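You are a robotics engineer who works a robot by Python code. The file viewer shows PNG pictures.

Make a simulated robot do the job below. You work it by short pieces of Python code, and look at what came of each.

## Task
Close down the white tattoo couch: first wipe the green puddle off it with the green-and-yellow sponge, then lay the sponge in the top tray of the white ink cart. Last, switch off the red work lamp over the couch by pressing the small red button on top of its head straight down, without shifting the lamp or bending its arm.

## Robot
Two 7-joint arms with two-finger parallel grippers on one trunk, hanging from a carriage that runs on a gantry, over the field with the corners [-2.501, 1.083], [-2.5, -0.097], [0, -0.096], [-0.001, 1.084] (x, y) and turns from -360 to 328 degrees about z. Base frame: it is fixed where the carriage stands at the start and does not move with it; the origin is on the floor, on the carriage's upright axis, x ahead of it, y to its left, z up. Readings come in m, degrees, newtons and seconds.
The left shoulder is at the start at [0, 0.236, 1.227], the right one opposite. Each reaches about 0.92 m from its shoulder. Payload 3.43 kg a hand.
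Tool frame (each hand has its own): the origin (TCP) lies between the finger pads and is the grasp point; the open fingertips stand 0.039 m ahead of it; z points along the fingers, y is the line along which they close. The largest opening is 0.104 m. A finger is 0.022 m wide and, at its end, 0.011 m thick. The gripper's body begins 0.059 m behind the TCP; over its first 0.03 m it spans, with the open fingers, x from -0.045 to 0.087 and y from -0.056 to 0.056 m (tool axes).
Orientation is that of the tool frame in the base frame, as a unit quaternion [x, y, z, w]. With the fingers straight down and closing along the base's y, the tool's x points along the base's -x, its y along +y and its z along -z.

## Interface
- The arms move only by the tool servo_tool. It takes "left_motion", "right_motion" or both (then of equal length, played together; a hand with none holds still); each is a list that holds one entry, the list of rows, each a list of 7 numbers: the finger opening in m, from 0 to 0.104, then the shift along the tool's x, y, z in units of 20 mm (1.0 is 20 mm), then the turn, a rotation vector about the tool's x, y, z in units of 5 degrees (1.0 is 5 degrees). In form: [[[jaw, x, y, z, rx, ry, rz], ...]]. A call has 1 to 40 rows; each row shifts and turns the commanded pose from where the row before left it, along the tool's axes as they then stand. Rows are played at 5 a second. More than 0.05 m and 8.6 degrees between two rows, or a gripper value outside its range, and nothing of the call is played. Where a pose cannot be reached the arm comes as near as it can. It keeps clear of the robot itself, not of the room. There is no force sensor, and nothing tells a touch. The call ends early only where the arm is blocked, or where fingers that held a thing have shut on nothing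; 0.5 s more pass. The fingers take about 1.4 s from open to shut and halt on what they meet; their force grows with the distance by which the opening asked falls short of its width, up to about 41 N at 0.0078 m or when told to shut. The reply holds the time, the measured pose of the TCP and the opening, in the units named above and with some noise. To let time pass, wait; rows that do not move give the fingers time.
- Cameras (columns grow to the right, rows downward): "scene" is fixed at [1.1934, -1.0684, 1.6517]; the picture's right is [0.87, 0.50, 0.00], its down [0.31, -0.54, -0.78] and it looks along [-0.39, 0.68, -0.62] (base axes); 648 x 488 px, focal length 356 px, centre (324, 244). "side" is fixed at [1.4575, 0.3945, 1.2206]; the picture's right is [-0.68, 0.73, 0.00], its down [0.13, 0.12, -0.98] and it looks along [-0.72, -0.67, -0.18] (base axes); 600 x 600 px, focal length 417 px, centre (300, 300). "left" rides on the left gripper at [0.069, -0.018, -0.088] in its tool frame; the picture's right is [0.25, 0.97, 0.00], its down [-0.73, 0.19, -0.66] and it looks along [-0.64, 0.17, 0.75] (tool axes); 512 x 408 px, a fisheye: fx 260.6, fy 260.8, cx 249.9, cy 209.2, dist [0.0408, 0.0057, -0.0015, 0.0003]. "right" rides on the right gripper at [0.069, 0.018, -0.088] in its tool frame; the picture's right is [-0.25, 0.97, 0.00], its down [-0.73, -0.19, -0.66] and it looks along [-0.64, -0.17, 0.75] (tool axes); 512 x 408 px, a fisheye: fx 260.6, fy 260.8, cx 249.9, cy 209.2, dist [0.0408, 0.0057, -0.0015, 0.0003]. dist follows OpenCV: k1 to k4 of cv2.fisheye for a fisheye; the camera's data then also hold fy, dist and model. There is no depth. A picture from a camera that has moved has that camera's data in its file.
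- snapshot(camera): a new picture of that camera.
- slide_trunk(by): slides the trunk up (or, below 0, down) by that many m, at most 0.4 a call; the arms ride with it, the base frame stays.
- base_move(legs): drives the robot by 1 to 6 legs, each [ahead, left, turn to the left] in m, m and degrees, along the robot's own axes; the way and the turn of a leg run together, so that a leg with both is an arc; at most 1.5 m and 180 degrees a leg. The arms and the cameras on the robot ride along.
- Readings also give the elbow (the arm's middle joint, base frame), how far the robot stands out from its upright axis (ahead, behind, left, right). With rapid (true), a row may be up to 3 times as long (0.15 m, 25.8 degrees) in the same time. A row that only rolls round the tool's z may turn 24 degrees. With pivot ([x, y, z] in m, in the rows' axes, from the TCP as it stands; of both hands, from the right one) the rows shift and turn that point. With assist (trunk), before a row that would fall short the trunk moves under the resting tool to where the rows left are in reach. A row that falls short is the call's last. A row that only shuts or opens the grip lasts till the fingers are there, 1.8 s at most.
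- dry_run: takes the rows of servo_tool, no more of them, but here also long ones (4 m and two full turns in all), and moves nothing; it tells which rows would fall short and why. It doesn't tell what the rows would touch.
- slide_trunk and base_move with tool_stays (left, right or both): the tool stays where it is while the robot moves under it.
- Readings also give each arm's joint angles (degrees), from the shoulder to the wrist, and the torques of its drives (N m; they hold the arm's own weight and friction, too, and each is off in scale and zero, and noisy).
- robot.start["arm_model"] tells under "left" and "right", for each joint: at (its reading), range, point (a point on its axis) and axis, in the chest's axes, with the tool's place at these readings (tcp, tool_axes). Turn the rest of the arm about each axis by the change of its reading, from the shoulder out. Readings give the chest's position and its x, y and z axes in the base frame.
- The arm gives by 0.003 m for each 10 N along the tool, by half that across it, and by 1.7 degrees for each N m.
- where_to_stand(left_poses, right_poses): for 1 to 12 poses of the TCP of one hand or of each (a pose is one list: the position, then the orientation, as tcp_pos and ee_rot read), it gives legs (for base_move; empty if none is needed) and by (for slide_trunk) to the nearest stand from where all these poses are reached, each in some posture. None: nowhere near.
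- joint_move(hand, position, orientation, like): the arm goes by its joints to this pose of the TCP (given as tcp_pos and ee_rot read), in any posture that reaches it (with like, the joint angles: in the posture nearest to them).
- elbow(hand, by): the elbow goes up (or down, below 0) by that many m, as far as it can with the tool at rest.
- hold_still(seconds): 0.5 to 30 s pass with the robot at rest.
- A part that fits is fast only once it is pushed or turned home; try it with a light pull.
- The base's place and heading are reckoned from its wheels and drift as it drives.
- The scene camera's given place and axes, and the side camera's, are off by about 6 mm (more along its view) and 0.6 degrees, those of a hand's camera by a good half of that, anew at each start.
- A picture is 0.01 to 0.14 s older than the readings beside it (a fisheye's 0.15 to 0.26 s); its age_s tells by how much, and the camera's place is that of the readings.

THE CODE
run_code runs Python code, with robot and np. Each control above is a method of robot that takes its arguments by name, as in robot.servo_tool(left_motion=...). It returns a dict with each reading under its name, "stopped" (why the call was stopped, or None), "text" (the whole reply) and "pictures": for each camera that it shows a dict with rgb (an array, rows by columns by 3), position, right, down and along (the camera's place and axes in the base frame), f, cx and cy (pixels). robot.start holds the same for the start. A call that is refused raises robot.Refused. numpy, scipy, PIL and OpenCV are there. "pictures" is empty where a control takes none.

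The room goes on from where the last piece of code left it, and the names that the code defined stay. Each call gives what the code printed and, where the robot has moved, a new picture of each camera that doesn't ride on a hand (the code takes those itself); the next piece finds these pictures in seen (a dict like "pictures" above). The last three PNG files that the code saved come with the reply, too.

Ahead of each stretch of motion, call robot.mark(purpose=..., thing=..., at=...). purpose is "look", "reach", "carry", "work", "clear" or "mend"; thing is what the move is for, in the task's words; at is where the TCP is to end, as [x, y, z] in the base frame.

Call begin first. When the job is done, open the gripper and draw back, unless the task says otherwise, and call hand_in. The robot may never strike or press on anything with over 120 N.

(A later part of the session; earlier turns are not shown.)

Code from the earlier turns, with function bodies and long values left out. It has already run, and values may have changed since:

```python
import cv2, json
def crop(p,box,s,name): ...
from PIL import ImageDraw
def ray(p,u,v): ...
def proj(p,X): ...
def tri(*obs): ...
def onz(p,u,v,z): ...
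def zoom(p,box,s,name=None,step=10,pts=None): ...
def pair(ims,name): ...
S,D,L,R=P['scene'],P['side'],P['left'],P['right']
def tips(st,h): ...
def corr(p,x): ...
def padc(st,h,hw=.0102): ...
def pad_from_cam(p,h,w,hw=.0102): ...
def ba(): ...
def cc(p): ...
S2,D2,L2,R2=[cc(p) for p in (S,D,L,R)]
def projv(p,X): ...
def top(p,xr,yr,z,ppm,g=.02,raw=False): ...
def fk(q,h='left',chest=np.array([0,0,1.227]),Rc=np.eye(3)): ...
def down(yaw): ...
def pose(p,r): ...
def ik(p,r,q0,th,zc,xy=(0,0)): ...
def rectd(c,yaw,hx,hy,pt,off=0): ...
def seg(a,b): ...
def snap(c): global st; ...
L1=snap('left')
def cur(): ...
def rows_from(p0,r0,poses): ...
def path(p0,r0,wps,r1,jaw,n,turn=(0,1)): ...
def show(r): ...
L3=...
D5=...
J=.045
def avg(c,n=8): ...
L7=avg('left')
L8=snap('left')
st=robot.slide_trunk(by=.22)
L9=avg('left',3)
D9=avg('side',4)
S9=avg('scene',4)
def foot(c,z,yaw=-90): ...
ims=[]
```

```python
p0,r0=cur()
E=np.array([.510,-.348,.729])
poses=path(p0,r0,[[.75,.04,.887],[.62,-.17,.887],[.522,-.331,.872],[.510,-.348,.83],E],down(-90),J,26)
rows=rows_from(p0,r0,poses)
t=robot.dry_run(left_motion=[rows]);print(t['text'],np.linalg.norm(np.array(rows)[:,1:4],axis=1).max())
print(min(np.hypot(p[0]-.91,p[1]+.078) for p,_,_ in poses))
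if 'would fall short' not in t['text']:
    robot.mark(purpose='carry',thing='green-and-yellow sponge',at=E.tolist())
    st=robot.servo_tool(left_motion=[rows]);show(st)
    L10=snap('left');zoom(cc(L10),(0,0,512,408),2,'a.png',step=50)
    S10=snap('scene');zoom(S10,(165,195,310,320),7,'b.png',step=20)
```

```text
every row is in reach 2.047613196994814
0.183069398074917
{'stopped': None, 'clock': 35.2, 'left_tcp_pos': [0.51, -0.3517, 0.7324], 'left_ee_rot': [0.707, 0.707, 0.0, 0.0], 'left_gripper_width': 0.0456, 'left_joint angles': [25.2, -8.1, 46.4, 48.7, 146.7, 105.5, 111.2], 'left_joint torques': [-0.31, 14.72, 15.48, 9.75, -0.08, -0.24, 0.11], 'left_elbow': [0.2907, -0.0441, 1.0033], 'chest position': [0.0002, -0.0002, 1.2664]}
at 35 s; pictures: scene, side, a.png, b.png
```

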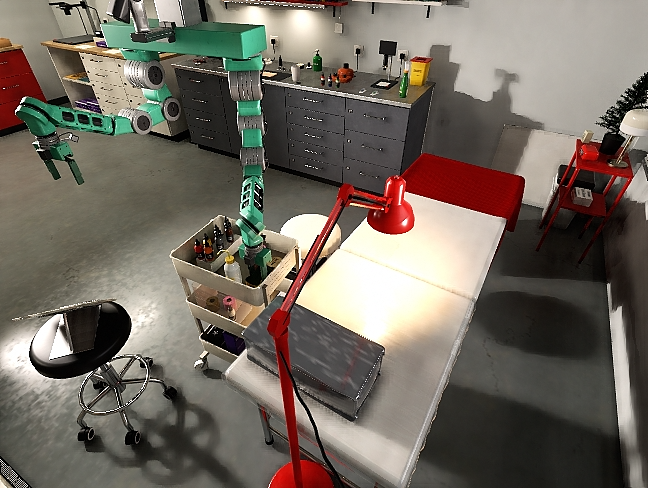

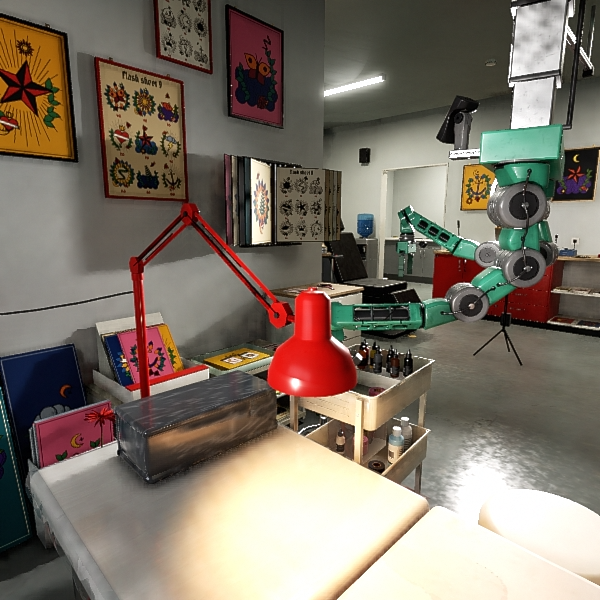

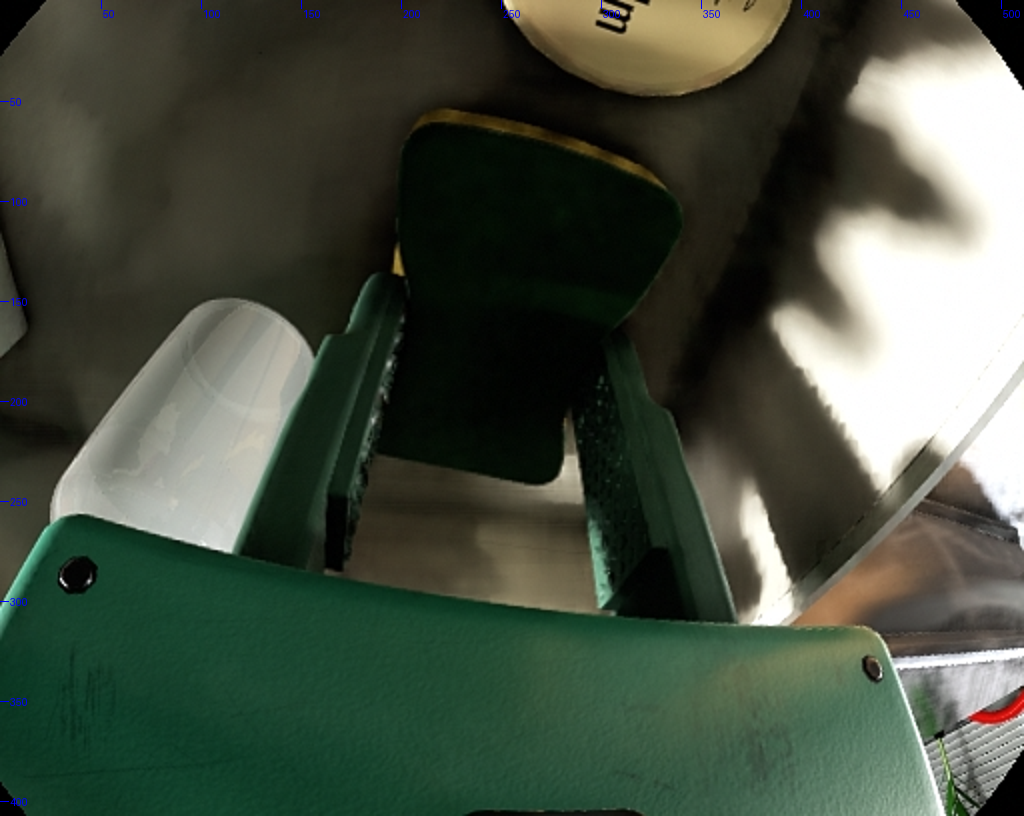

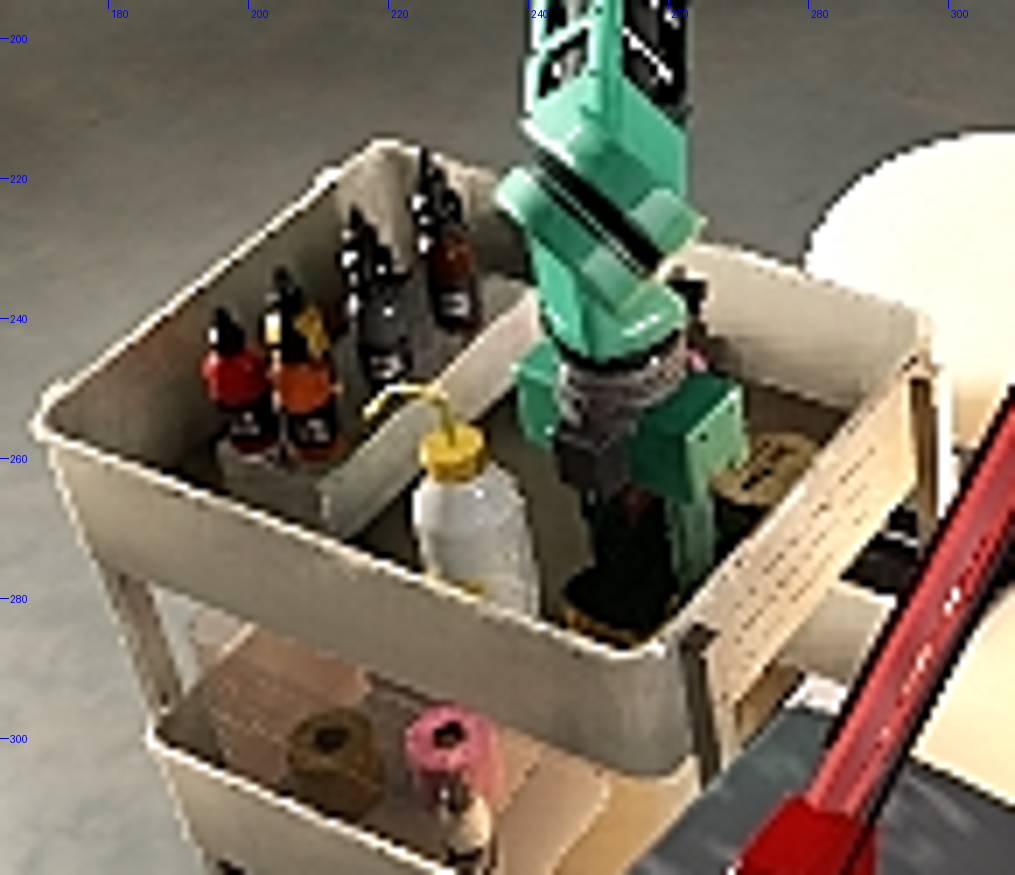

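```python
robot.mark(purpose='clear',thing='green-and-yellow sponge',at=[.51,-.35,.88])
st=robot.servo_tool(left_motion=[[[J,0,0,.15,0,0,0],[.073,0,0,0,0,0,0]]]);show(st)
if st['left_gripper_width']>.069:
    st=robot.slide_trunk(by=.155);show(st)
L11=avg('left',2);zoom(cc(L11),(0,0,512,408),2,'a.png',step=50)
S11=avg('scene',8);D11=avg('side',8)
pair([zoom(S11,(378,166,414,200),18,step=5),zoom(D11,(290,278,334,312),16,step=5)],'b.png')
```

```text
{'stopped': None, 'clock': 36.3, 'left_tcp_pos': [0.5102, -0.3485, 0.73], 'left_ee_rot': [0.707, 0.707, 0.0, 0.0], 'left_gripper_width': 0.0728, 'left_joint angles': [25.2, -8.2, 46.2, 48.8, 147.0, 105.1, 111.4], 'left_joint torques': [-0.45, 14.96, 15.64, 9.04, -0.14, -0.06, 0.08], 'left_elbow': [0.2932, -0.0446, 1.0039], 'chest position': [0.0002, -0.0002, 1.2664]}
{'stopped': None, 'clock': 38.7, 'left_tcp_pos': [0.5098, -0.3495, 0.8848], 'left_ee_rot': [0.707, 0.707, 0.0, 0.0], 'left_gripper_width': 0.0728, 'left_joint angles': [25.2, -9.1, 48.8, 46.6, 147.2, 104.5, 111.7], 'left_joint torques': [-0.87, 14.34, 15.73, 9.28, -0.21, -0.05, -0.01], 'left_elbow': [0.2974, -0.0464, 1.1614], 'chest position': [-0.0001, 0.0005, 1.4203]}
at 39 s; pictures: scene, side, a.png, b.png
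```

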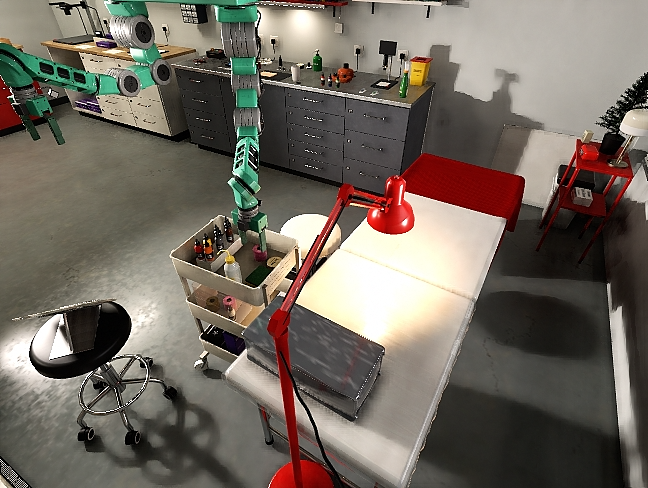

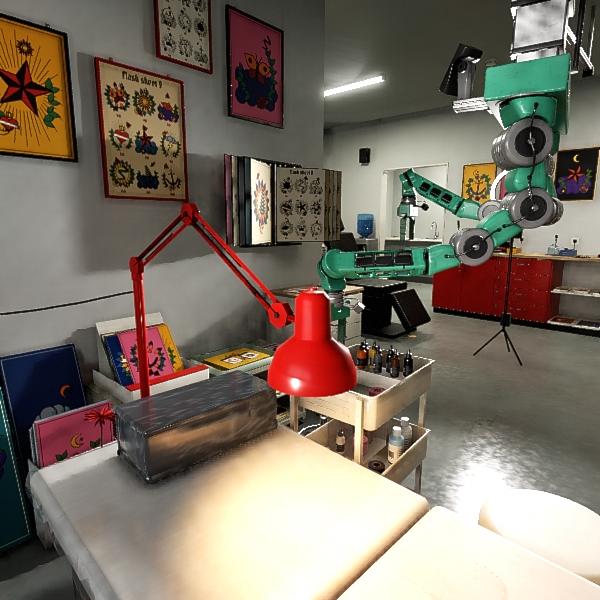

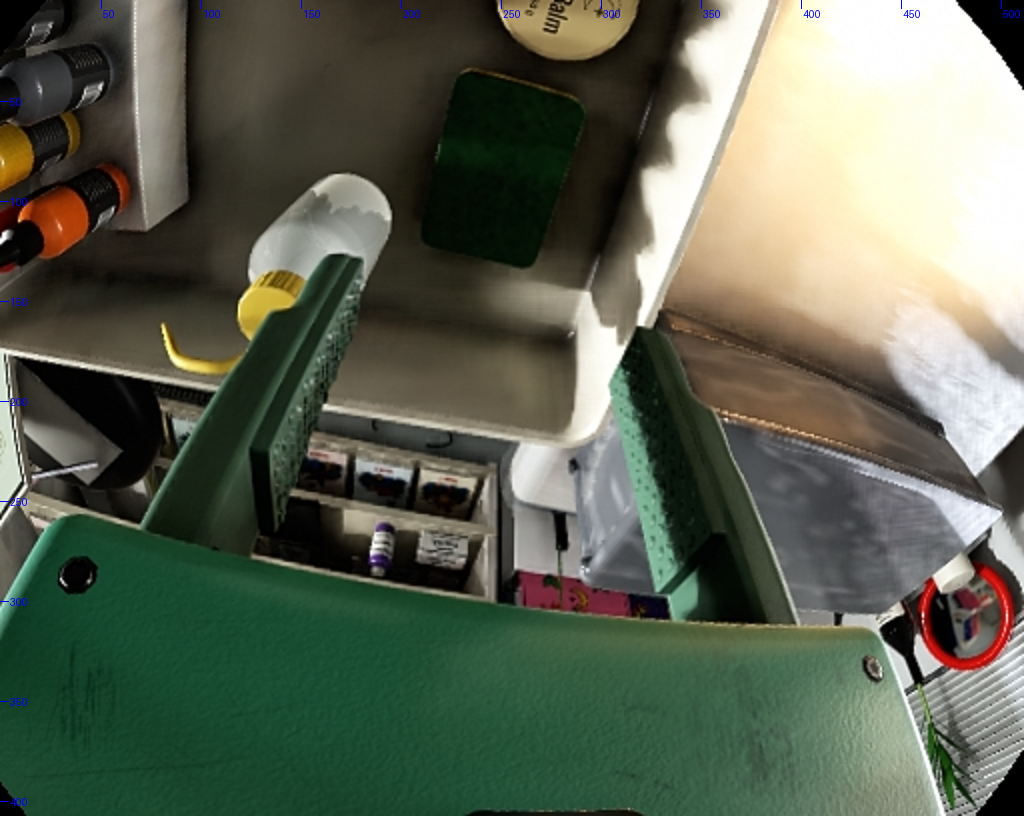

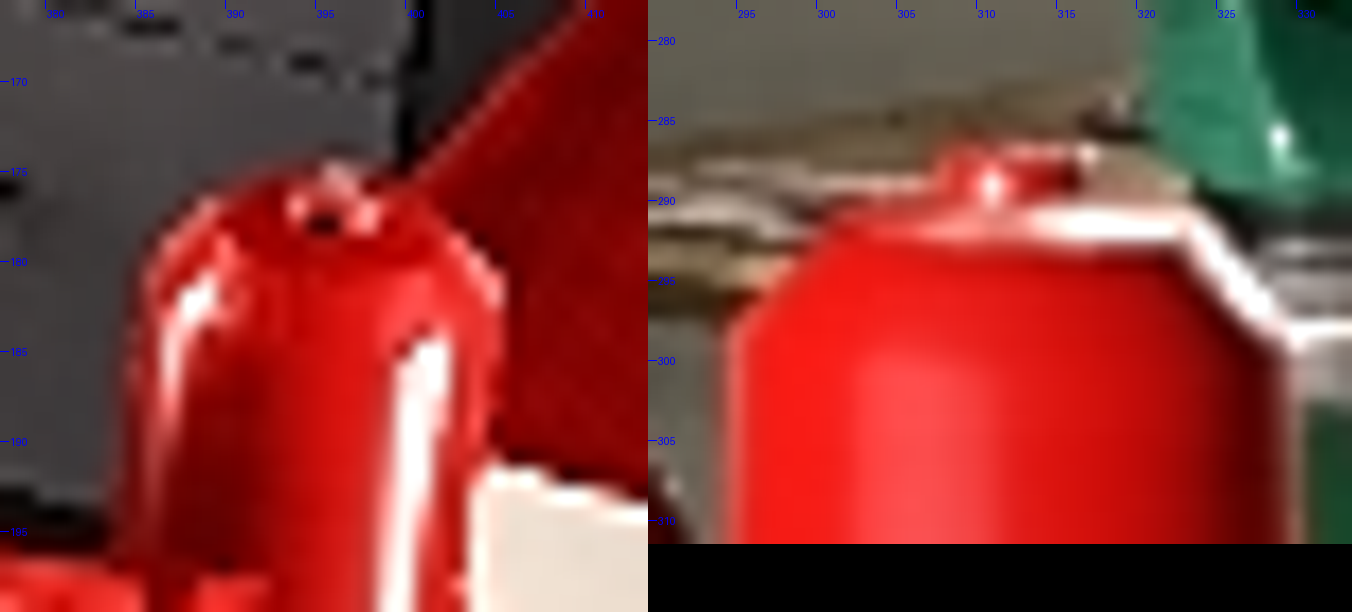

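```python
BT=tri((cc(S11),396,176),(cc(D11),312.2,287.2));print(BT);BT=BT[0]
p0,r0=cur()
H=BT+[0,0,.079]
poses=path(p0,r0,[[.67,-.245,1.08],[.81,-.15,1.185],H],down(-90),0.,20)
rows=rows_from(p0,r0,poses)
t=robot.dry_run(left_motion=[rows+[[0,0,0,1.25,0,0,0]]*2]);print(t['text'],np.linalg.norm(np.array(rows)[:,1:4],axis=1).max())
if 'would fall short' not in t['text']:
    robot.mark(purpose='reach',thing='small red button on the red work lamp',at=H.tolist())
    st=robot.servo_tool(left_motion=[rows]);show(st)
    D12=avg('side',6);S12=avg('scene',6);L12=avg('left',3)
    T2=tips(st,'left')
    zoom(cc(L12),(130,40,370,240),5,'a.png',step=20,pts=[BT])
    pair([zoom(cc(S12),(375,135,425,195),12,step=5,pts=T2),zoom(cc(D12),(285,245,340,305),12,step=5,pts=T2)],'b.png')
```

```text
(array([ 0.9073, -0.0833,  1.1079]), [[-0.0, -0.1], [-0.1, 0.1]])
every row is in reach 2.1442741162858256
{'stopped': None, 'clock': 43.1, 'left_tcp_pos': [0.9082, -0.083, 1.1861], 'left_ee_rot': [0.707, 0.707, -0.004, 0.002], 'left_gripper_width': 0.0, 'left_joint angles': [69.4, 65.3, 19.6, 14.4, 137.4, 123.6, 57.4], 'left_joint torques': [-1.01, 28.19, 17.49, 9.68, -0.2, -0.24, 0.07], 'left_elbow': [0.5375, -0.0175, 1.3789], 'chest position': [-0.0002, 0.0005, 1.4208]}
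at 43 s; pictures: scene, side, a.png, b.png
```

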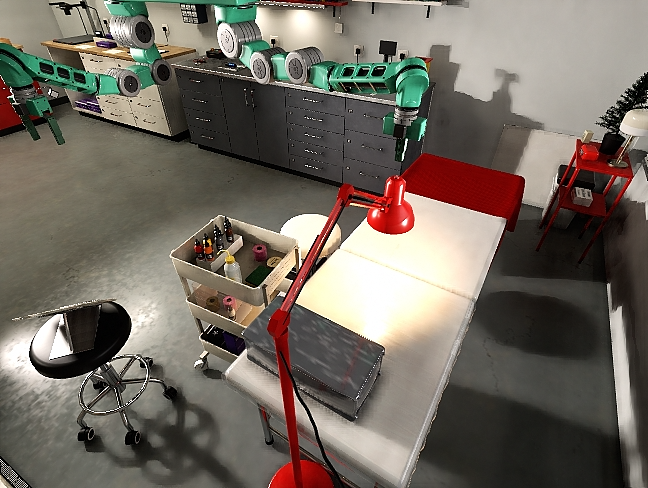

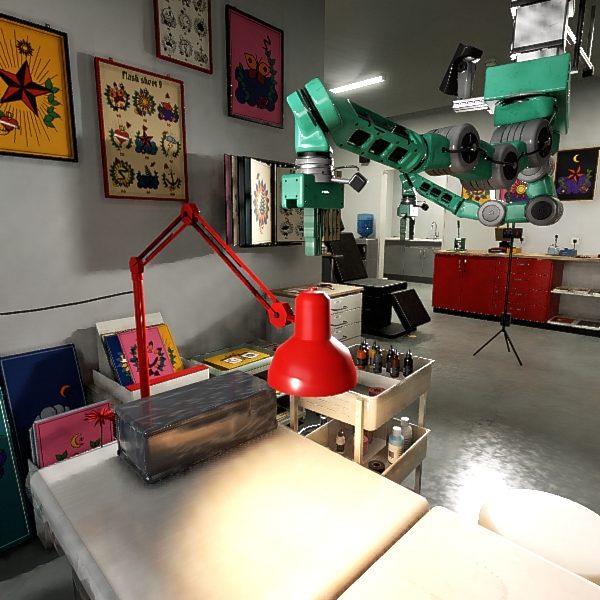

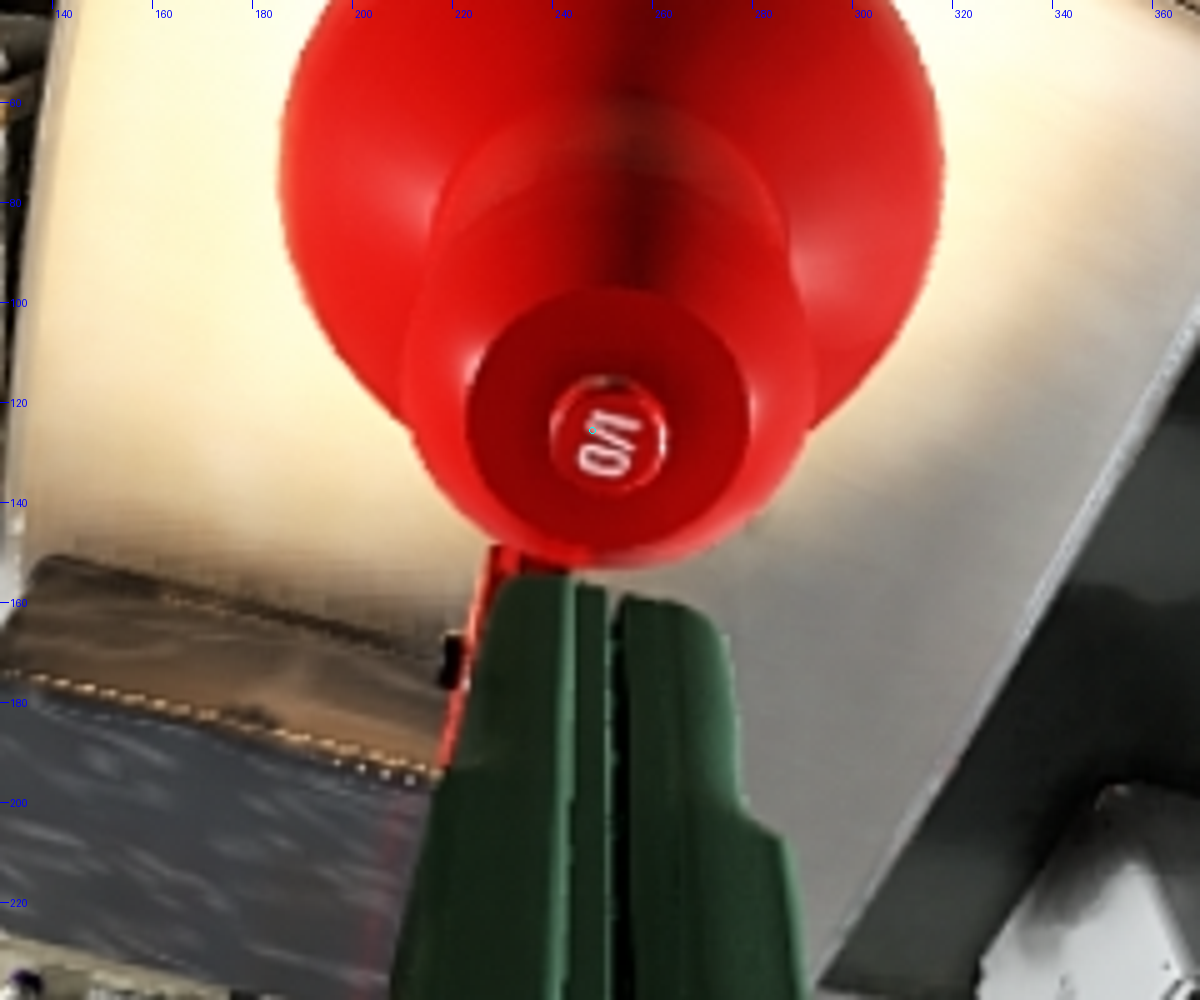

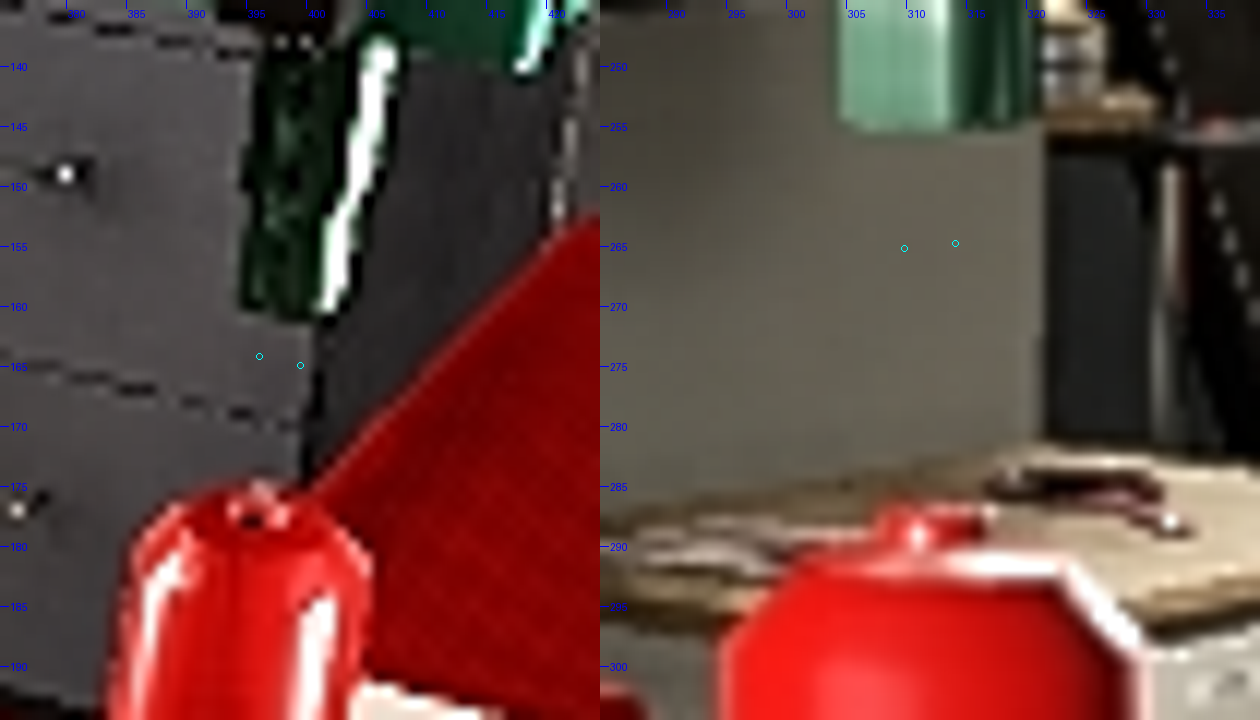

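```python
tip=tri((cc(S12),398.7,159),(cc(D12),312.5,255.0));print('tip',tip)
b3=tri((cc(L12),251.2,127.8),(cc(D12),312.2,287.1),(cc(S12),396,176));print('button',b3)
print(onz(cc(L12),251.2,127.8,1.108))
def zat(p,u,v,xy):
    o,d=ray(p,u,v);t=(np.array(xy)-o[:2])@d[:2]/(d[:2]@d[:2]);return o+t*d
print(zat(cc(D12),312.5,255.0,(.908,-.084)),zat(cc(D12),312.2,287.1,(.909,-.084)))
ps=[];qs=[];tq=[]
for i in range(8):
    snap('side');ps.append(st['left_tcp_pos']);qs.append(st['left_ee_rot']);tq.append(st['left_joint torques'])
print(np.mean(ps,0),np.std(ps,0),np.mean(qs,0),np.mean(tq,0))
print('tip edge by hand cam',onz(cc(L12),252.5,157.5,1.165))
def lampshift(p,ref):
    def red(q):
        a=np.asarray(q['rgb'],np.float32)[330:405,260:365];return ((a[...,0]-a[...,1])/(a[...,0]+a[...,1]+30)).astype(np.float32)
    W=np.eye(2,3,dtype=np.float32);_,W=cv2.findTransformECC(red(ref),red(p),W,cv2.MOTION_TRANSLATION);return (W[:,2]*1.8).round(2)
def light(p): return np.asarray(p['rgb'],float)[520:570,270:330].mean((0,1)).round(0)
print(lampshift(D12,D),lampshift(D11,D),light(D12))
```

```text
tip (array([ 0.9081, -0.0822,  1.1648]), [[0.0, 0.1], [0.1, -0.2]])
button (array([ 0.9083, -0.0836,  1.1083]), [[-1.8, -1.2], [-0.6, -0.0], [0.3, -0.1]])
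[ 0.9097 -0.0842  1.108 ]
[ 0.90726394 -0.08315411  1.1643502 ] [ 0.90782078 -0.08264476  1.10835812]
[ 0.9082 -0.083   1.1861] [0. 0. 0.] [ 0.707  0.707 -0.004  0.002] [-1.01 28.19 17.49  9.68 -0.2  -0.24  0.07]
tip edge by hand cam [ 0.9082 -0.0748  1.165 ]
[-0.74  0.7 ] [-0.16  0.26] [255. 255. 245.]
at 43 s; pictures: none, as the robot has not moved
```

```python
robot.mark(purpose='work',thing='small red button on the red work lamp',at=[.909,-.083,1.1276])
rows=[[0,0,(.025 if i<2 else 0),d/20,0,0,0] for i,d in enumerate([8,14,14,10,6,3,1.5,1,1])]
st=robot.servo_tool(left_motion=[rows]);show(st)
def rim(p):
    a=np.asarray(p['rgb'],float)[388:404,303:320];r=((a[...,0]-a[...,1])/(a[...,0]+a[...,1]+10)).mean(1);return r.round(2)
D13=avg('side',4);print(lampshift(D13,D12),light(D13));print(rim(D12));print(rim(D13))
pair([zoom(D12,(285,260,340,320),12,step=5),zoom(D13,(285,260,340,320),12,step=5)],'a.png')
```

```text
{'stopped': None, 'clock': 45.1, 'left_tcp_pos': [0.9084, -0.082, 1.1291], 'left_ee_rot': [0.707, 0.707, -0.003, 0.002], 'left_gripper_width': 0.0, 'left_joint angles': [69.4, 62.7, 14.5, 17.8, 141.3, 116.7, 61.3], 'left_joint torques': [-0.36, 26.69, 16.14, 8.16, -0.16, -0.35, 0.11], 'left_elbow': [0.537, -0.0159, 1.347], 'chest position': [-0.0012, 0.0011, 1.4226]}
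[-0.29  0.26] [157. 149. 142.]
[0.68 0.69 0.7  0.72 0.73 0.73 0.73 0.72 0.52 0.21 0.11 0.08 0.08 0.09
 0.09 0.09]
[0.68 0.69 0.71 0.72 0.72 0.73 0.73 0.72 0.58 0.28 0.11 0.05 0.04 0.04
 0.04 0.04]
at 45 s; pictures: scene, side, a.png
```

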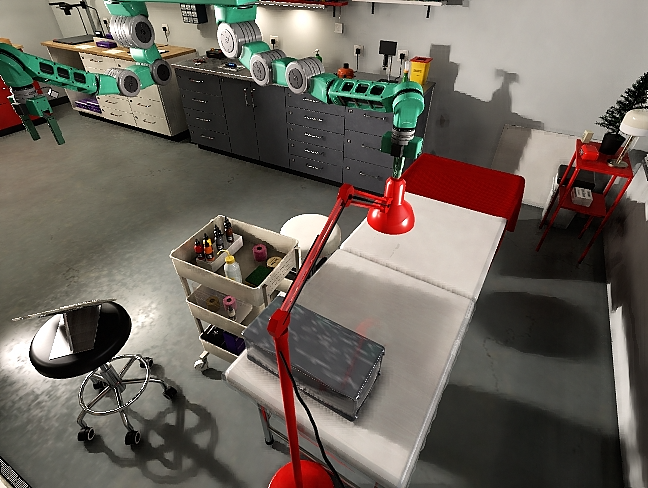

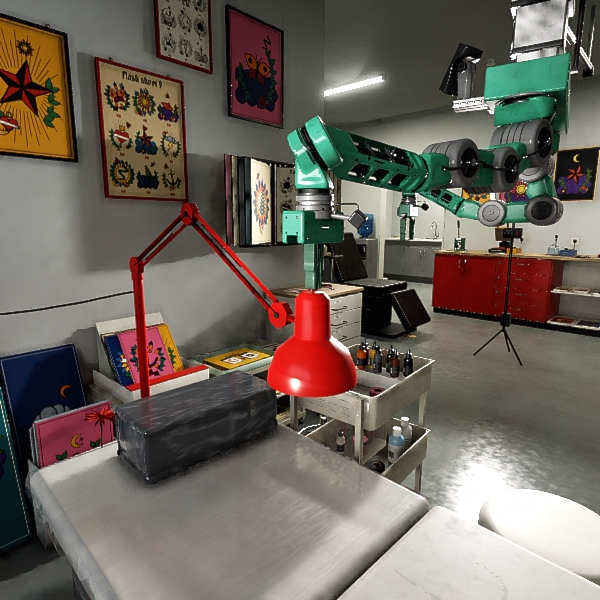

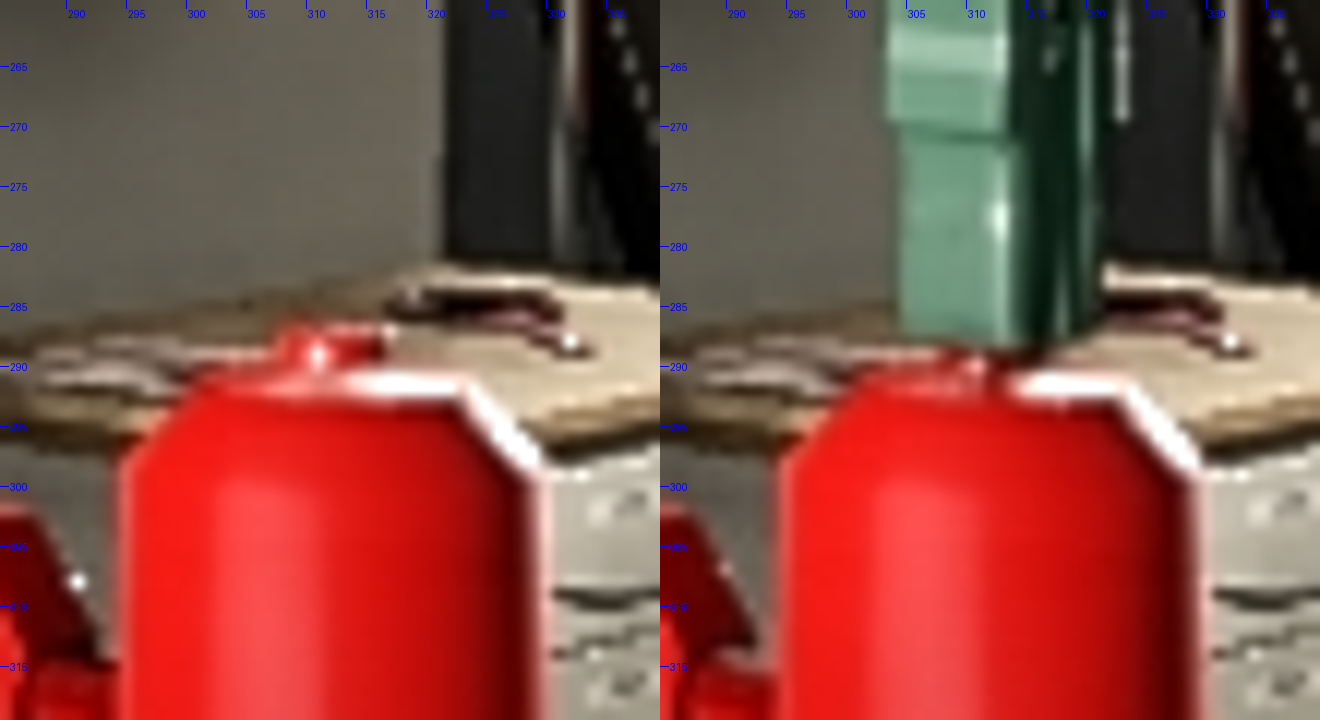

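```python
p0,r0=cur()
F=np.array([.75,-.055,1.21])
poses=path(p0,r0,[p0+[0,0,.03],p0+[-.04,.007,.07],F],r0,0.,11)
poses=[(p,r,0. if p[2]<p0[2]+.045 else .104) for p,r,j in poses]
rows=rows_from(p0,r0,poses)
t=robot.dry_run(left_motion=[rows]);print(t['text'])
if 'would fall short' not in t['text']:
    robot.mark(purpose='clear',thing='red work lamp',at=F.tolist())
    st=robot.servo_tool(left_motion=[rows]);show(st)
D14=avg('side',6);S14=avg('scene',6);L14=avg('left',3);print(lampshift(D14,D),light(D14))
pair([zoom(D14,(360,500,540,600),5,step=20),zoom(S14,(350,220,420,280),7)],'a.png')
zoom(L14,(0,0,512,408),2,'b.png',step=50)
pair([zoom(S,(160,165,430,330),3,step=50),zoom(S14,(160,165,430,330),3,step=50)],'c.png')
```

```text
every row is in reach
{'stopped': None, 'clock': 47.7, 'left_tcp_pos': [0.7534, -0.057, 1.211], 'left_ee_rot': [0.706, 0.708, -0.001, 0.001], 'left_gripper_width': 0.1034, 'left_joint angles': [69.1, 4.2, 84.7, 26.7, 113.9, 155.2, 34.5], 'left_joint torques': [-0.52, 18.23, 16.71, 8.91, -0.16, -0.16, -0.02], 'left_elbow': [0.4042, 0.0097, 1.2976], 'chest position': [0.0019, 0.0007, 1.4257]}
[-0.93  0.93] [157. 149. 141.]
at 48 s; pictures: scene, side, a.png, b.png, c.png
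```

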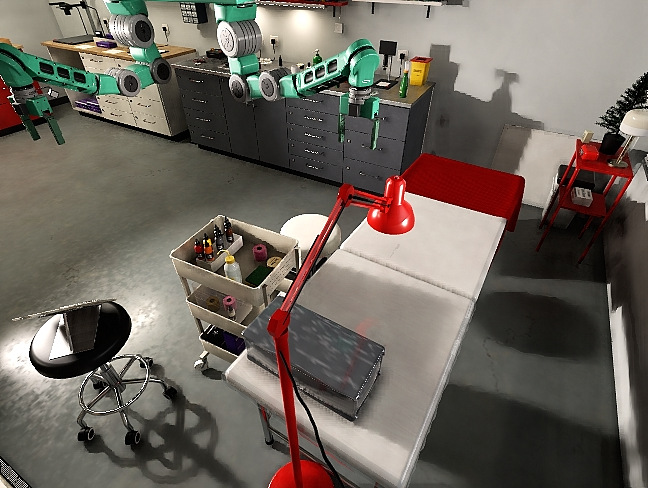

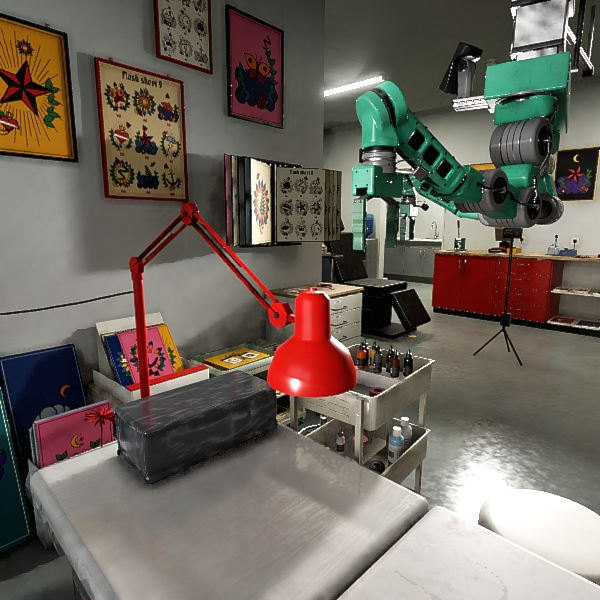

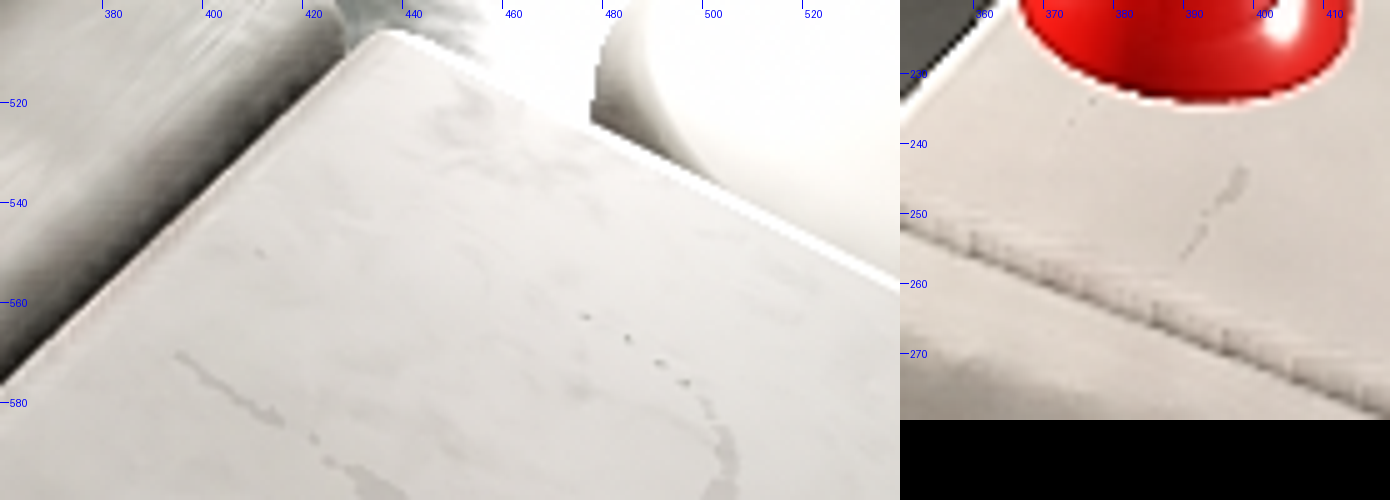

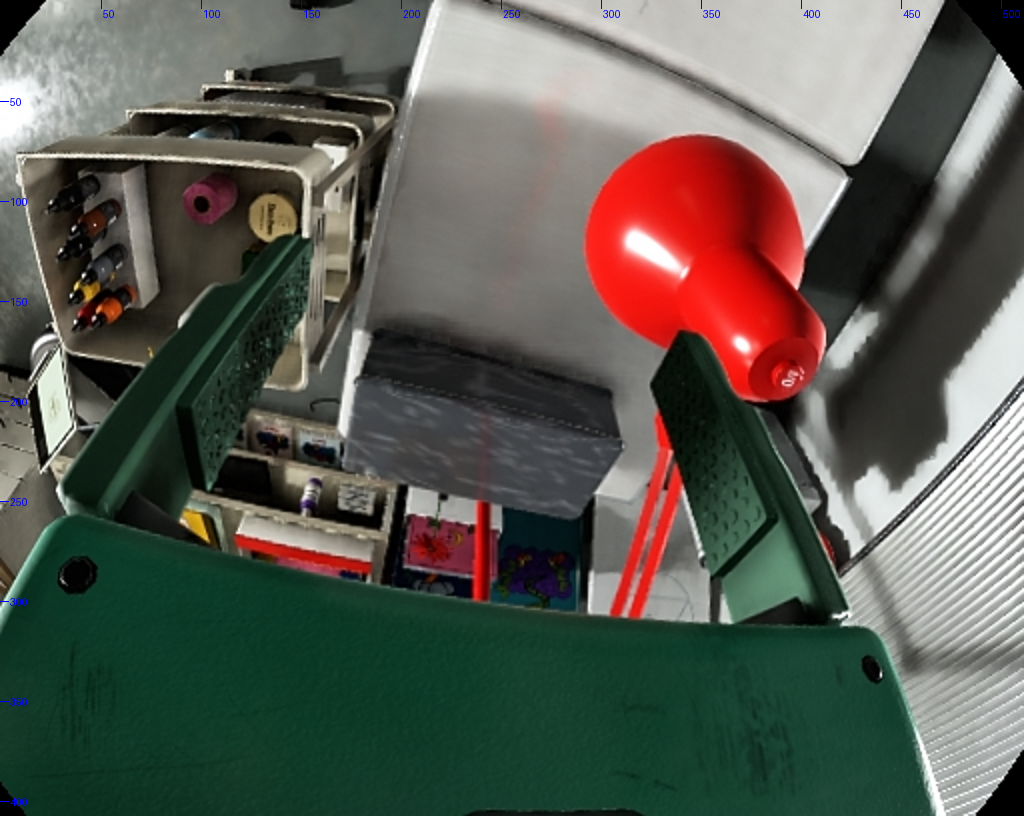

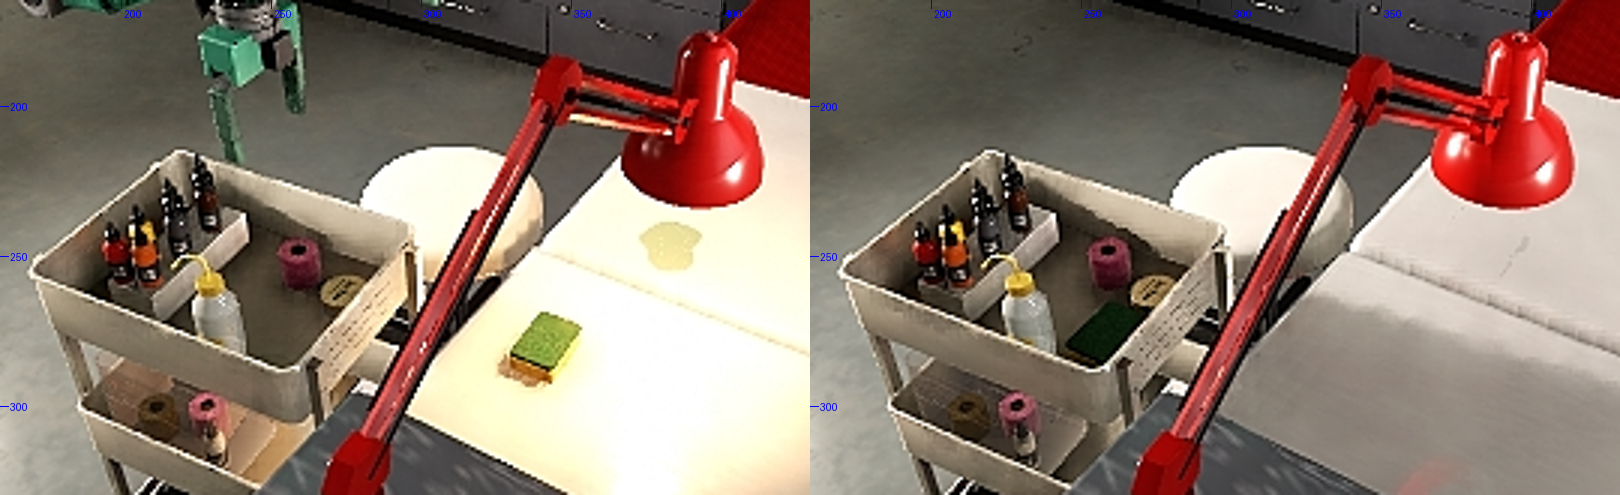

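```python
st=robot.hold_still(seconds=15)
D15=avg('side',4);S15=avg('scene',4);print(light(D15))
pair([zoom(D15,(360,500,540,600),5,step=20),zoom(S15,(350,220,420,280),7)],'a.png')
```

```text
[157. 149. 141.]
at 63 s; pictures: scene, side, a.png
```

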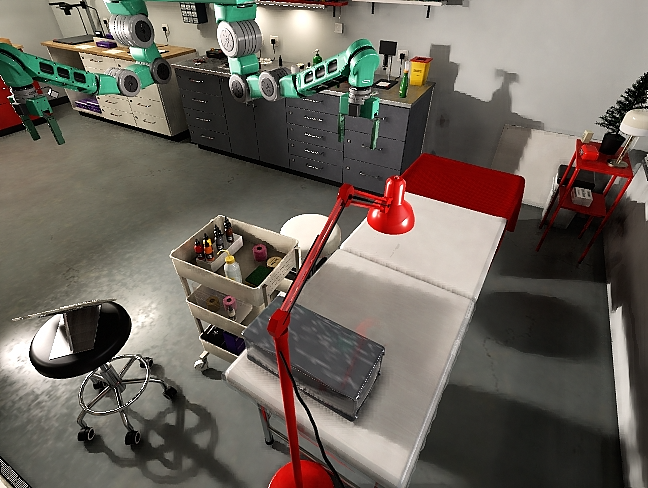

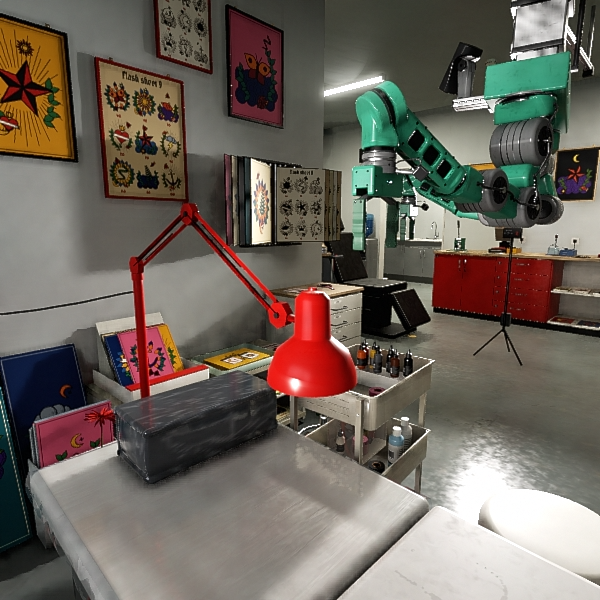

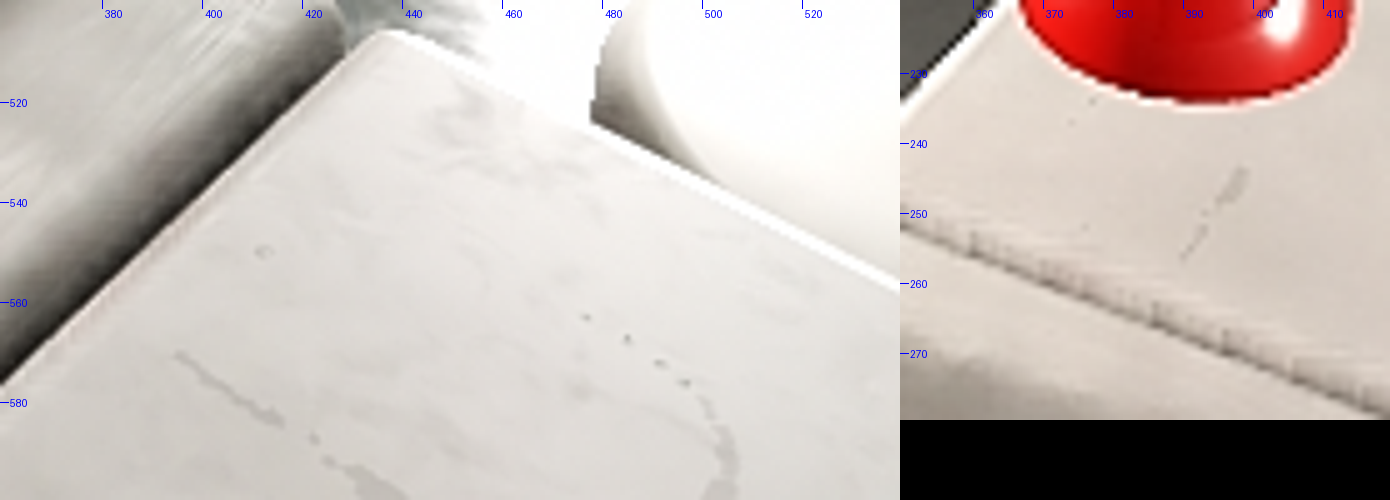

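```python
D15=avg('side',10);S15=avg('scene',10)
def enh(p):
    q=dict(p);q['rgb']=np.clip((np.asarray(p['rgb'],float)-165)*3.2,0,255);return q
pair([top(cc(enh(p)),(.73,.93),(0.03,.30),.625,3200) for p in (S15,D15)],'a.png')
a=np.asarray(D15['rgb'],float)
print('mark',a[596:599,432:437].mean((0,1)),'clean',a[594:598,446:452].mean((0,1)))
print('mark',a[597:600,501:505].mean((0,1)),'clean',a[596:600,490:495].mean((0,1)))
a=np.asarray(D5['rgb'],float);print('puddle',a[575:585,450:460].mean((0,1)),'clean',a[575:585,480:490].mean((0,1)))
```

```text
mark [193.98       188.97333333 183.29333333] clean [216.13333333 211.05       206.34583333]
mark [204.35833333 199.3        194.225     ] clean [220.235 216.165 211.515]
puddle [204.12 195.33 119.66] clean [254.6  232.99 197.56]
at 63 s; pictures: a.png
```

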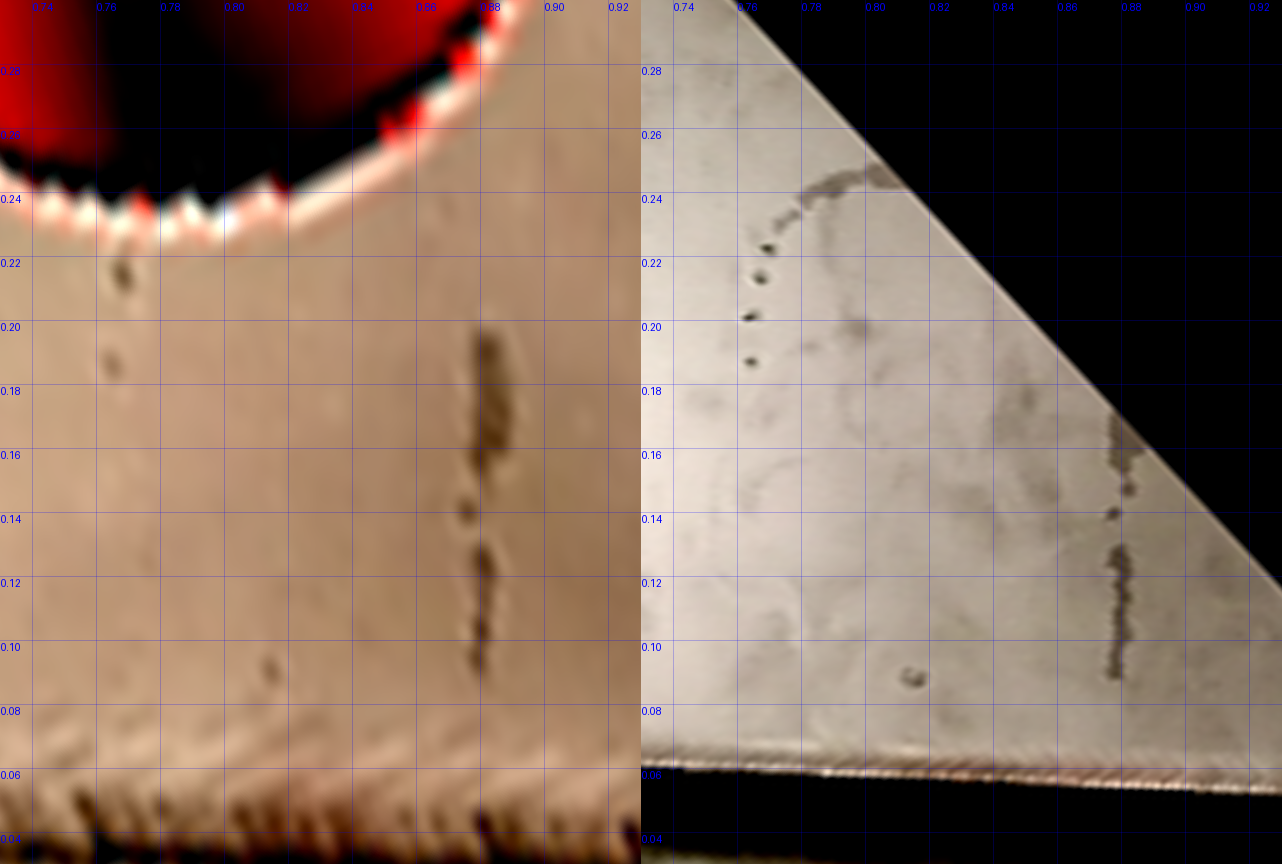

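Request:
hand_in()

```text
Handed in.
```

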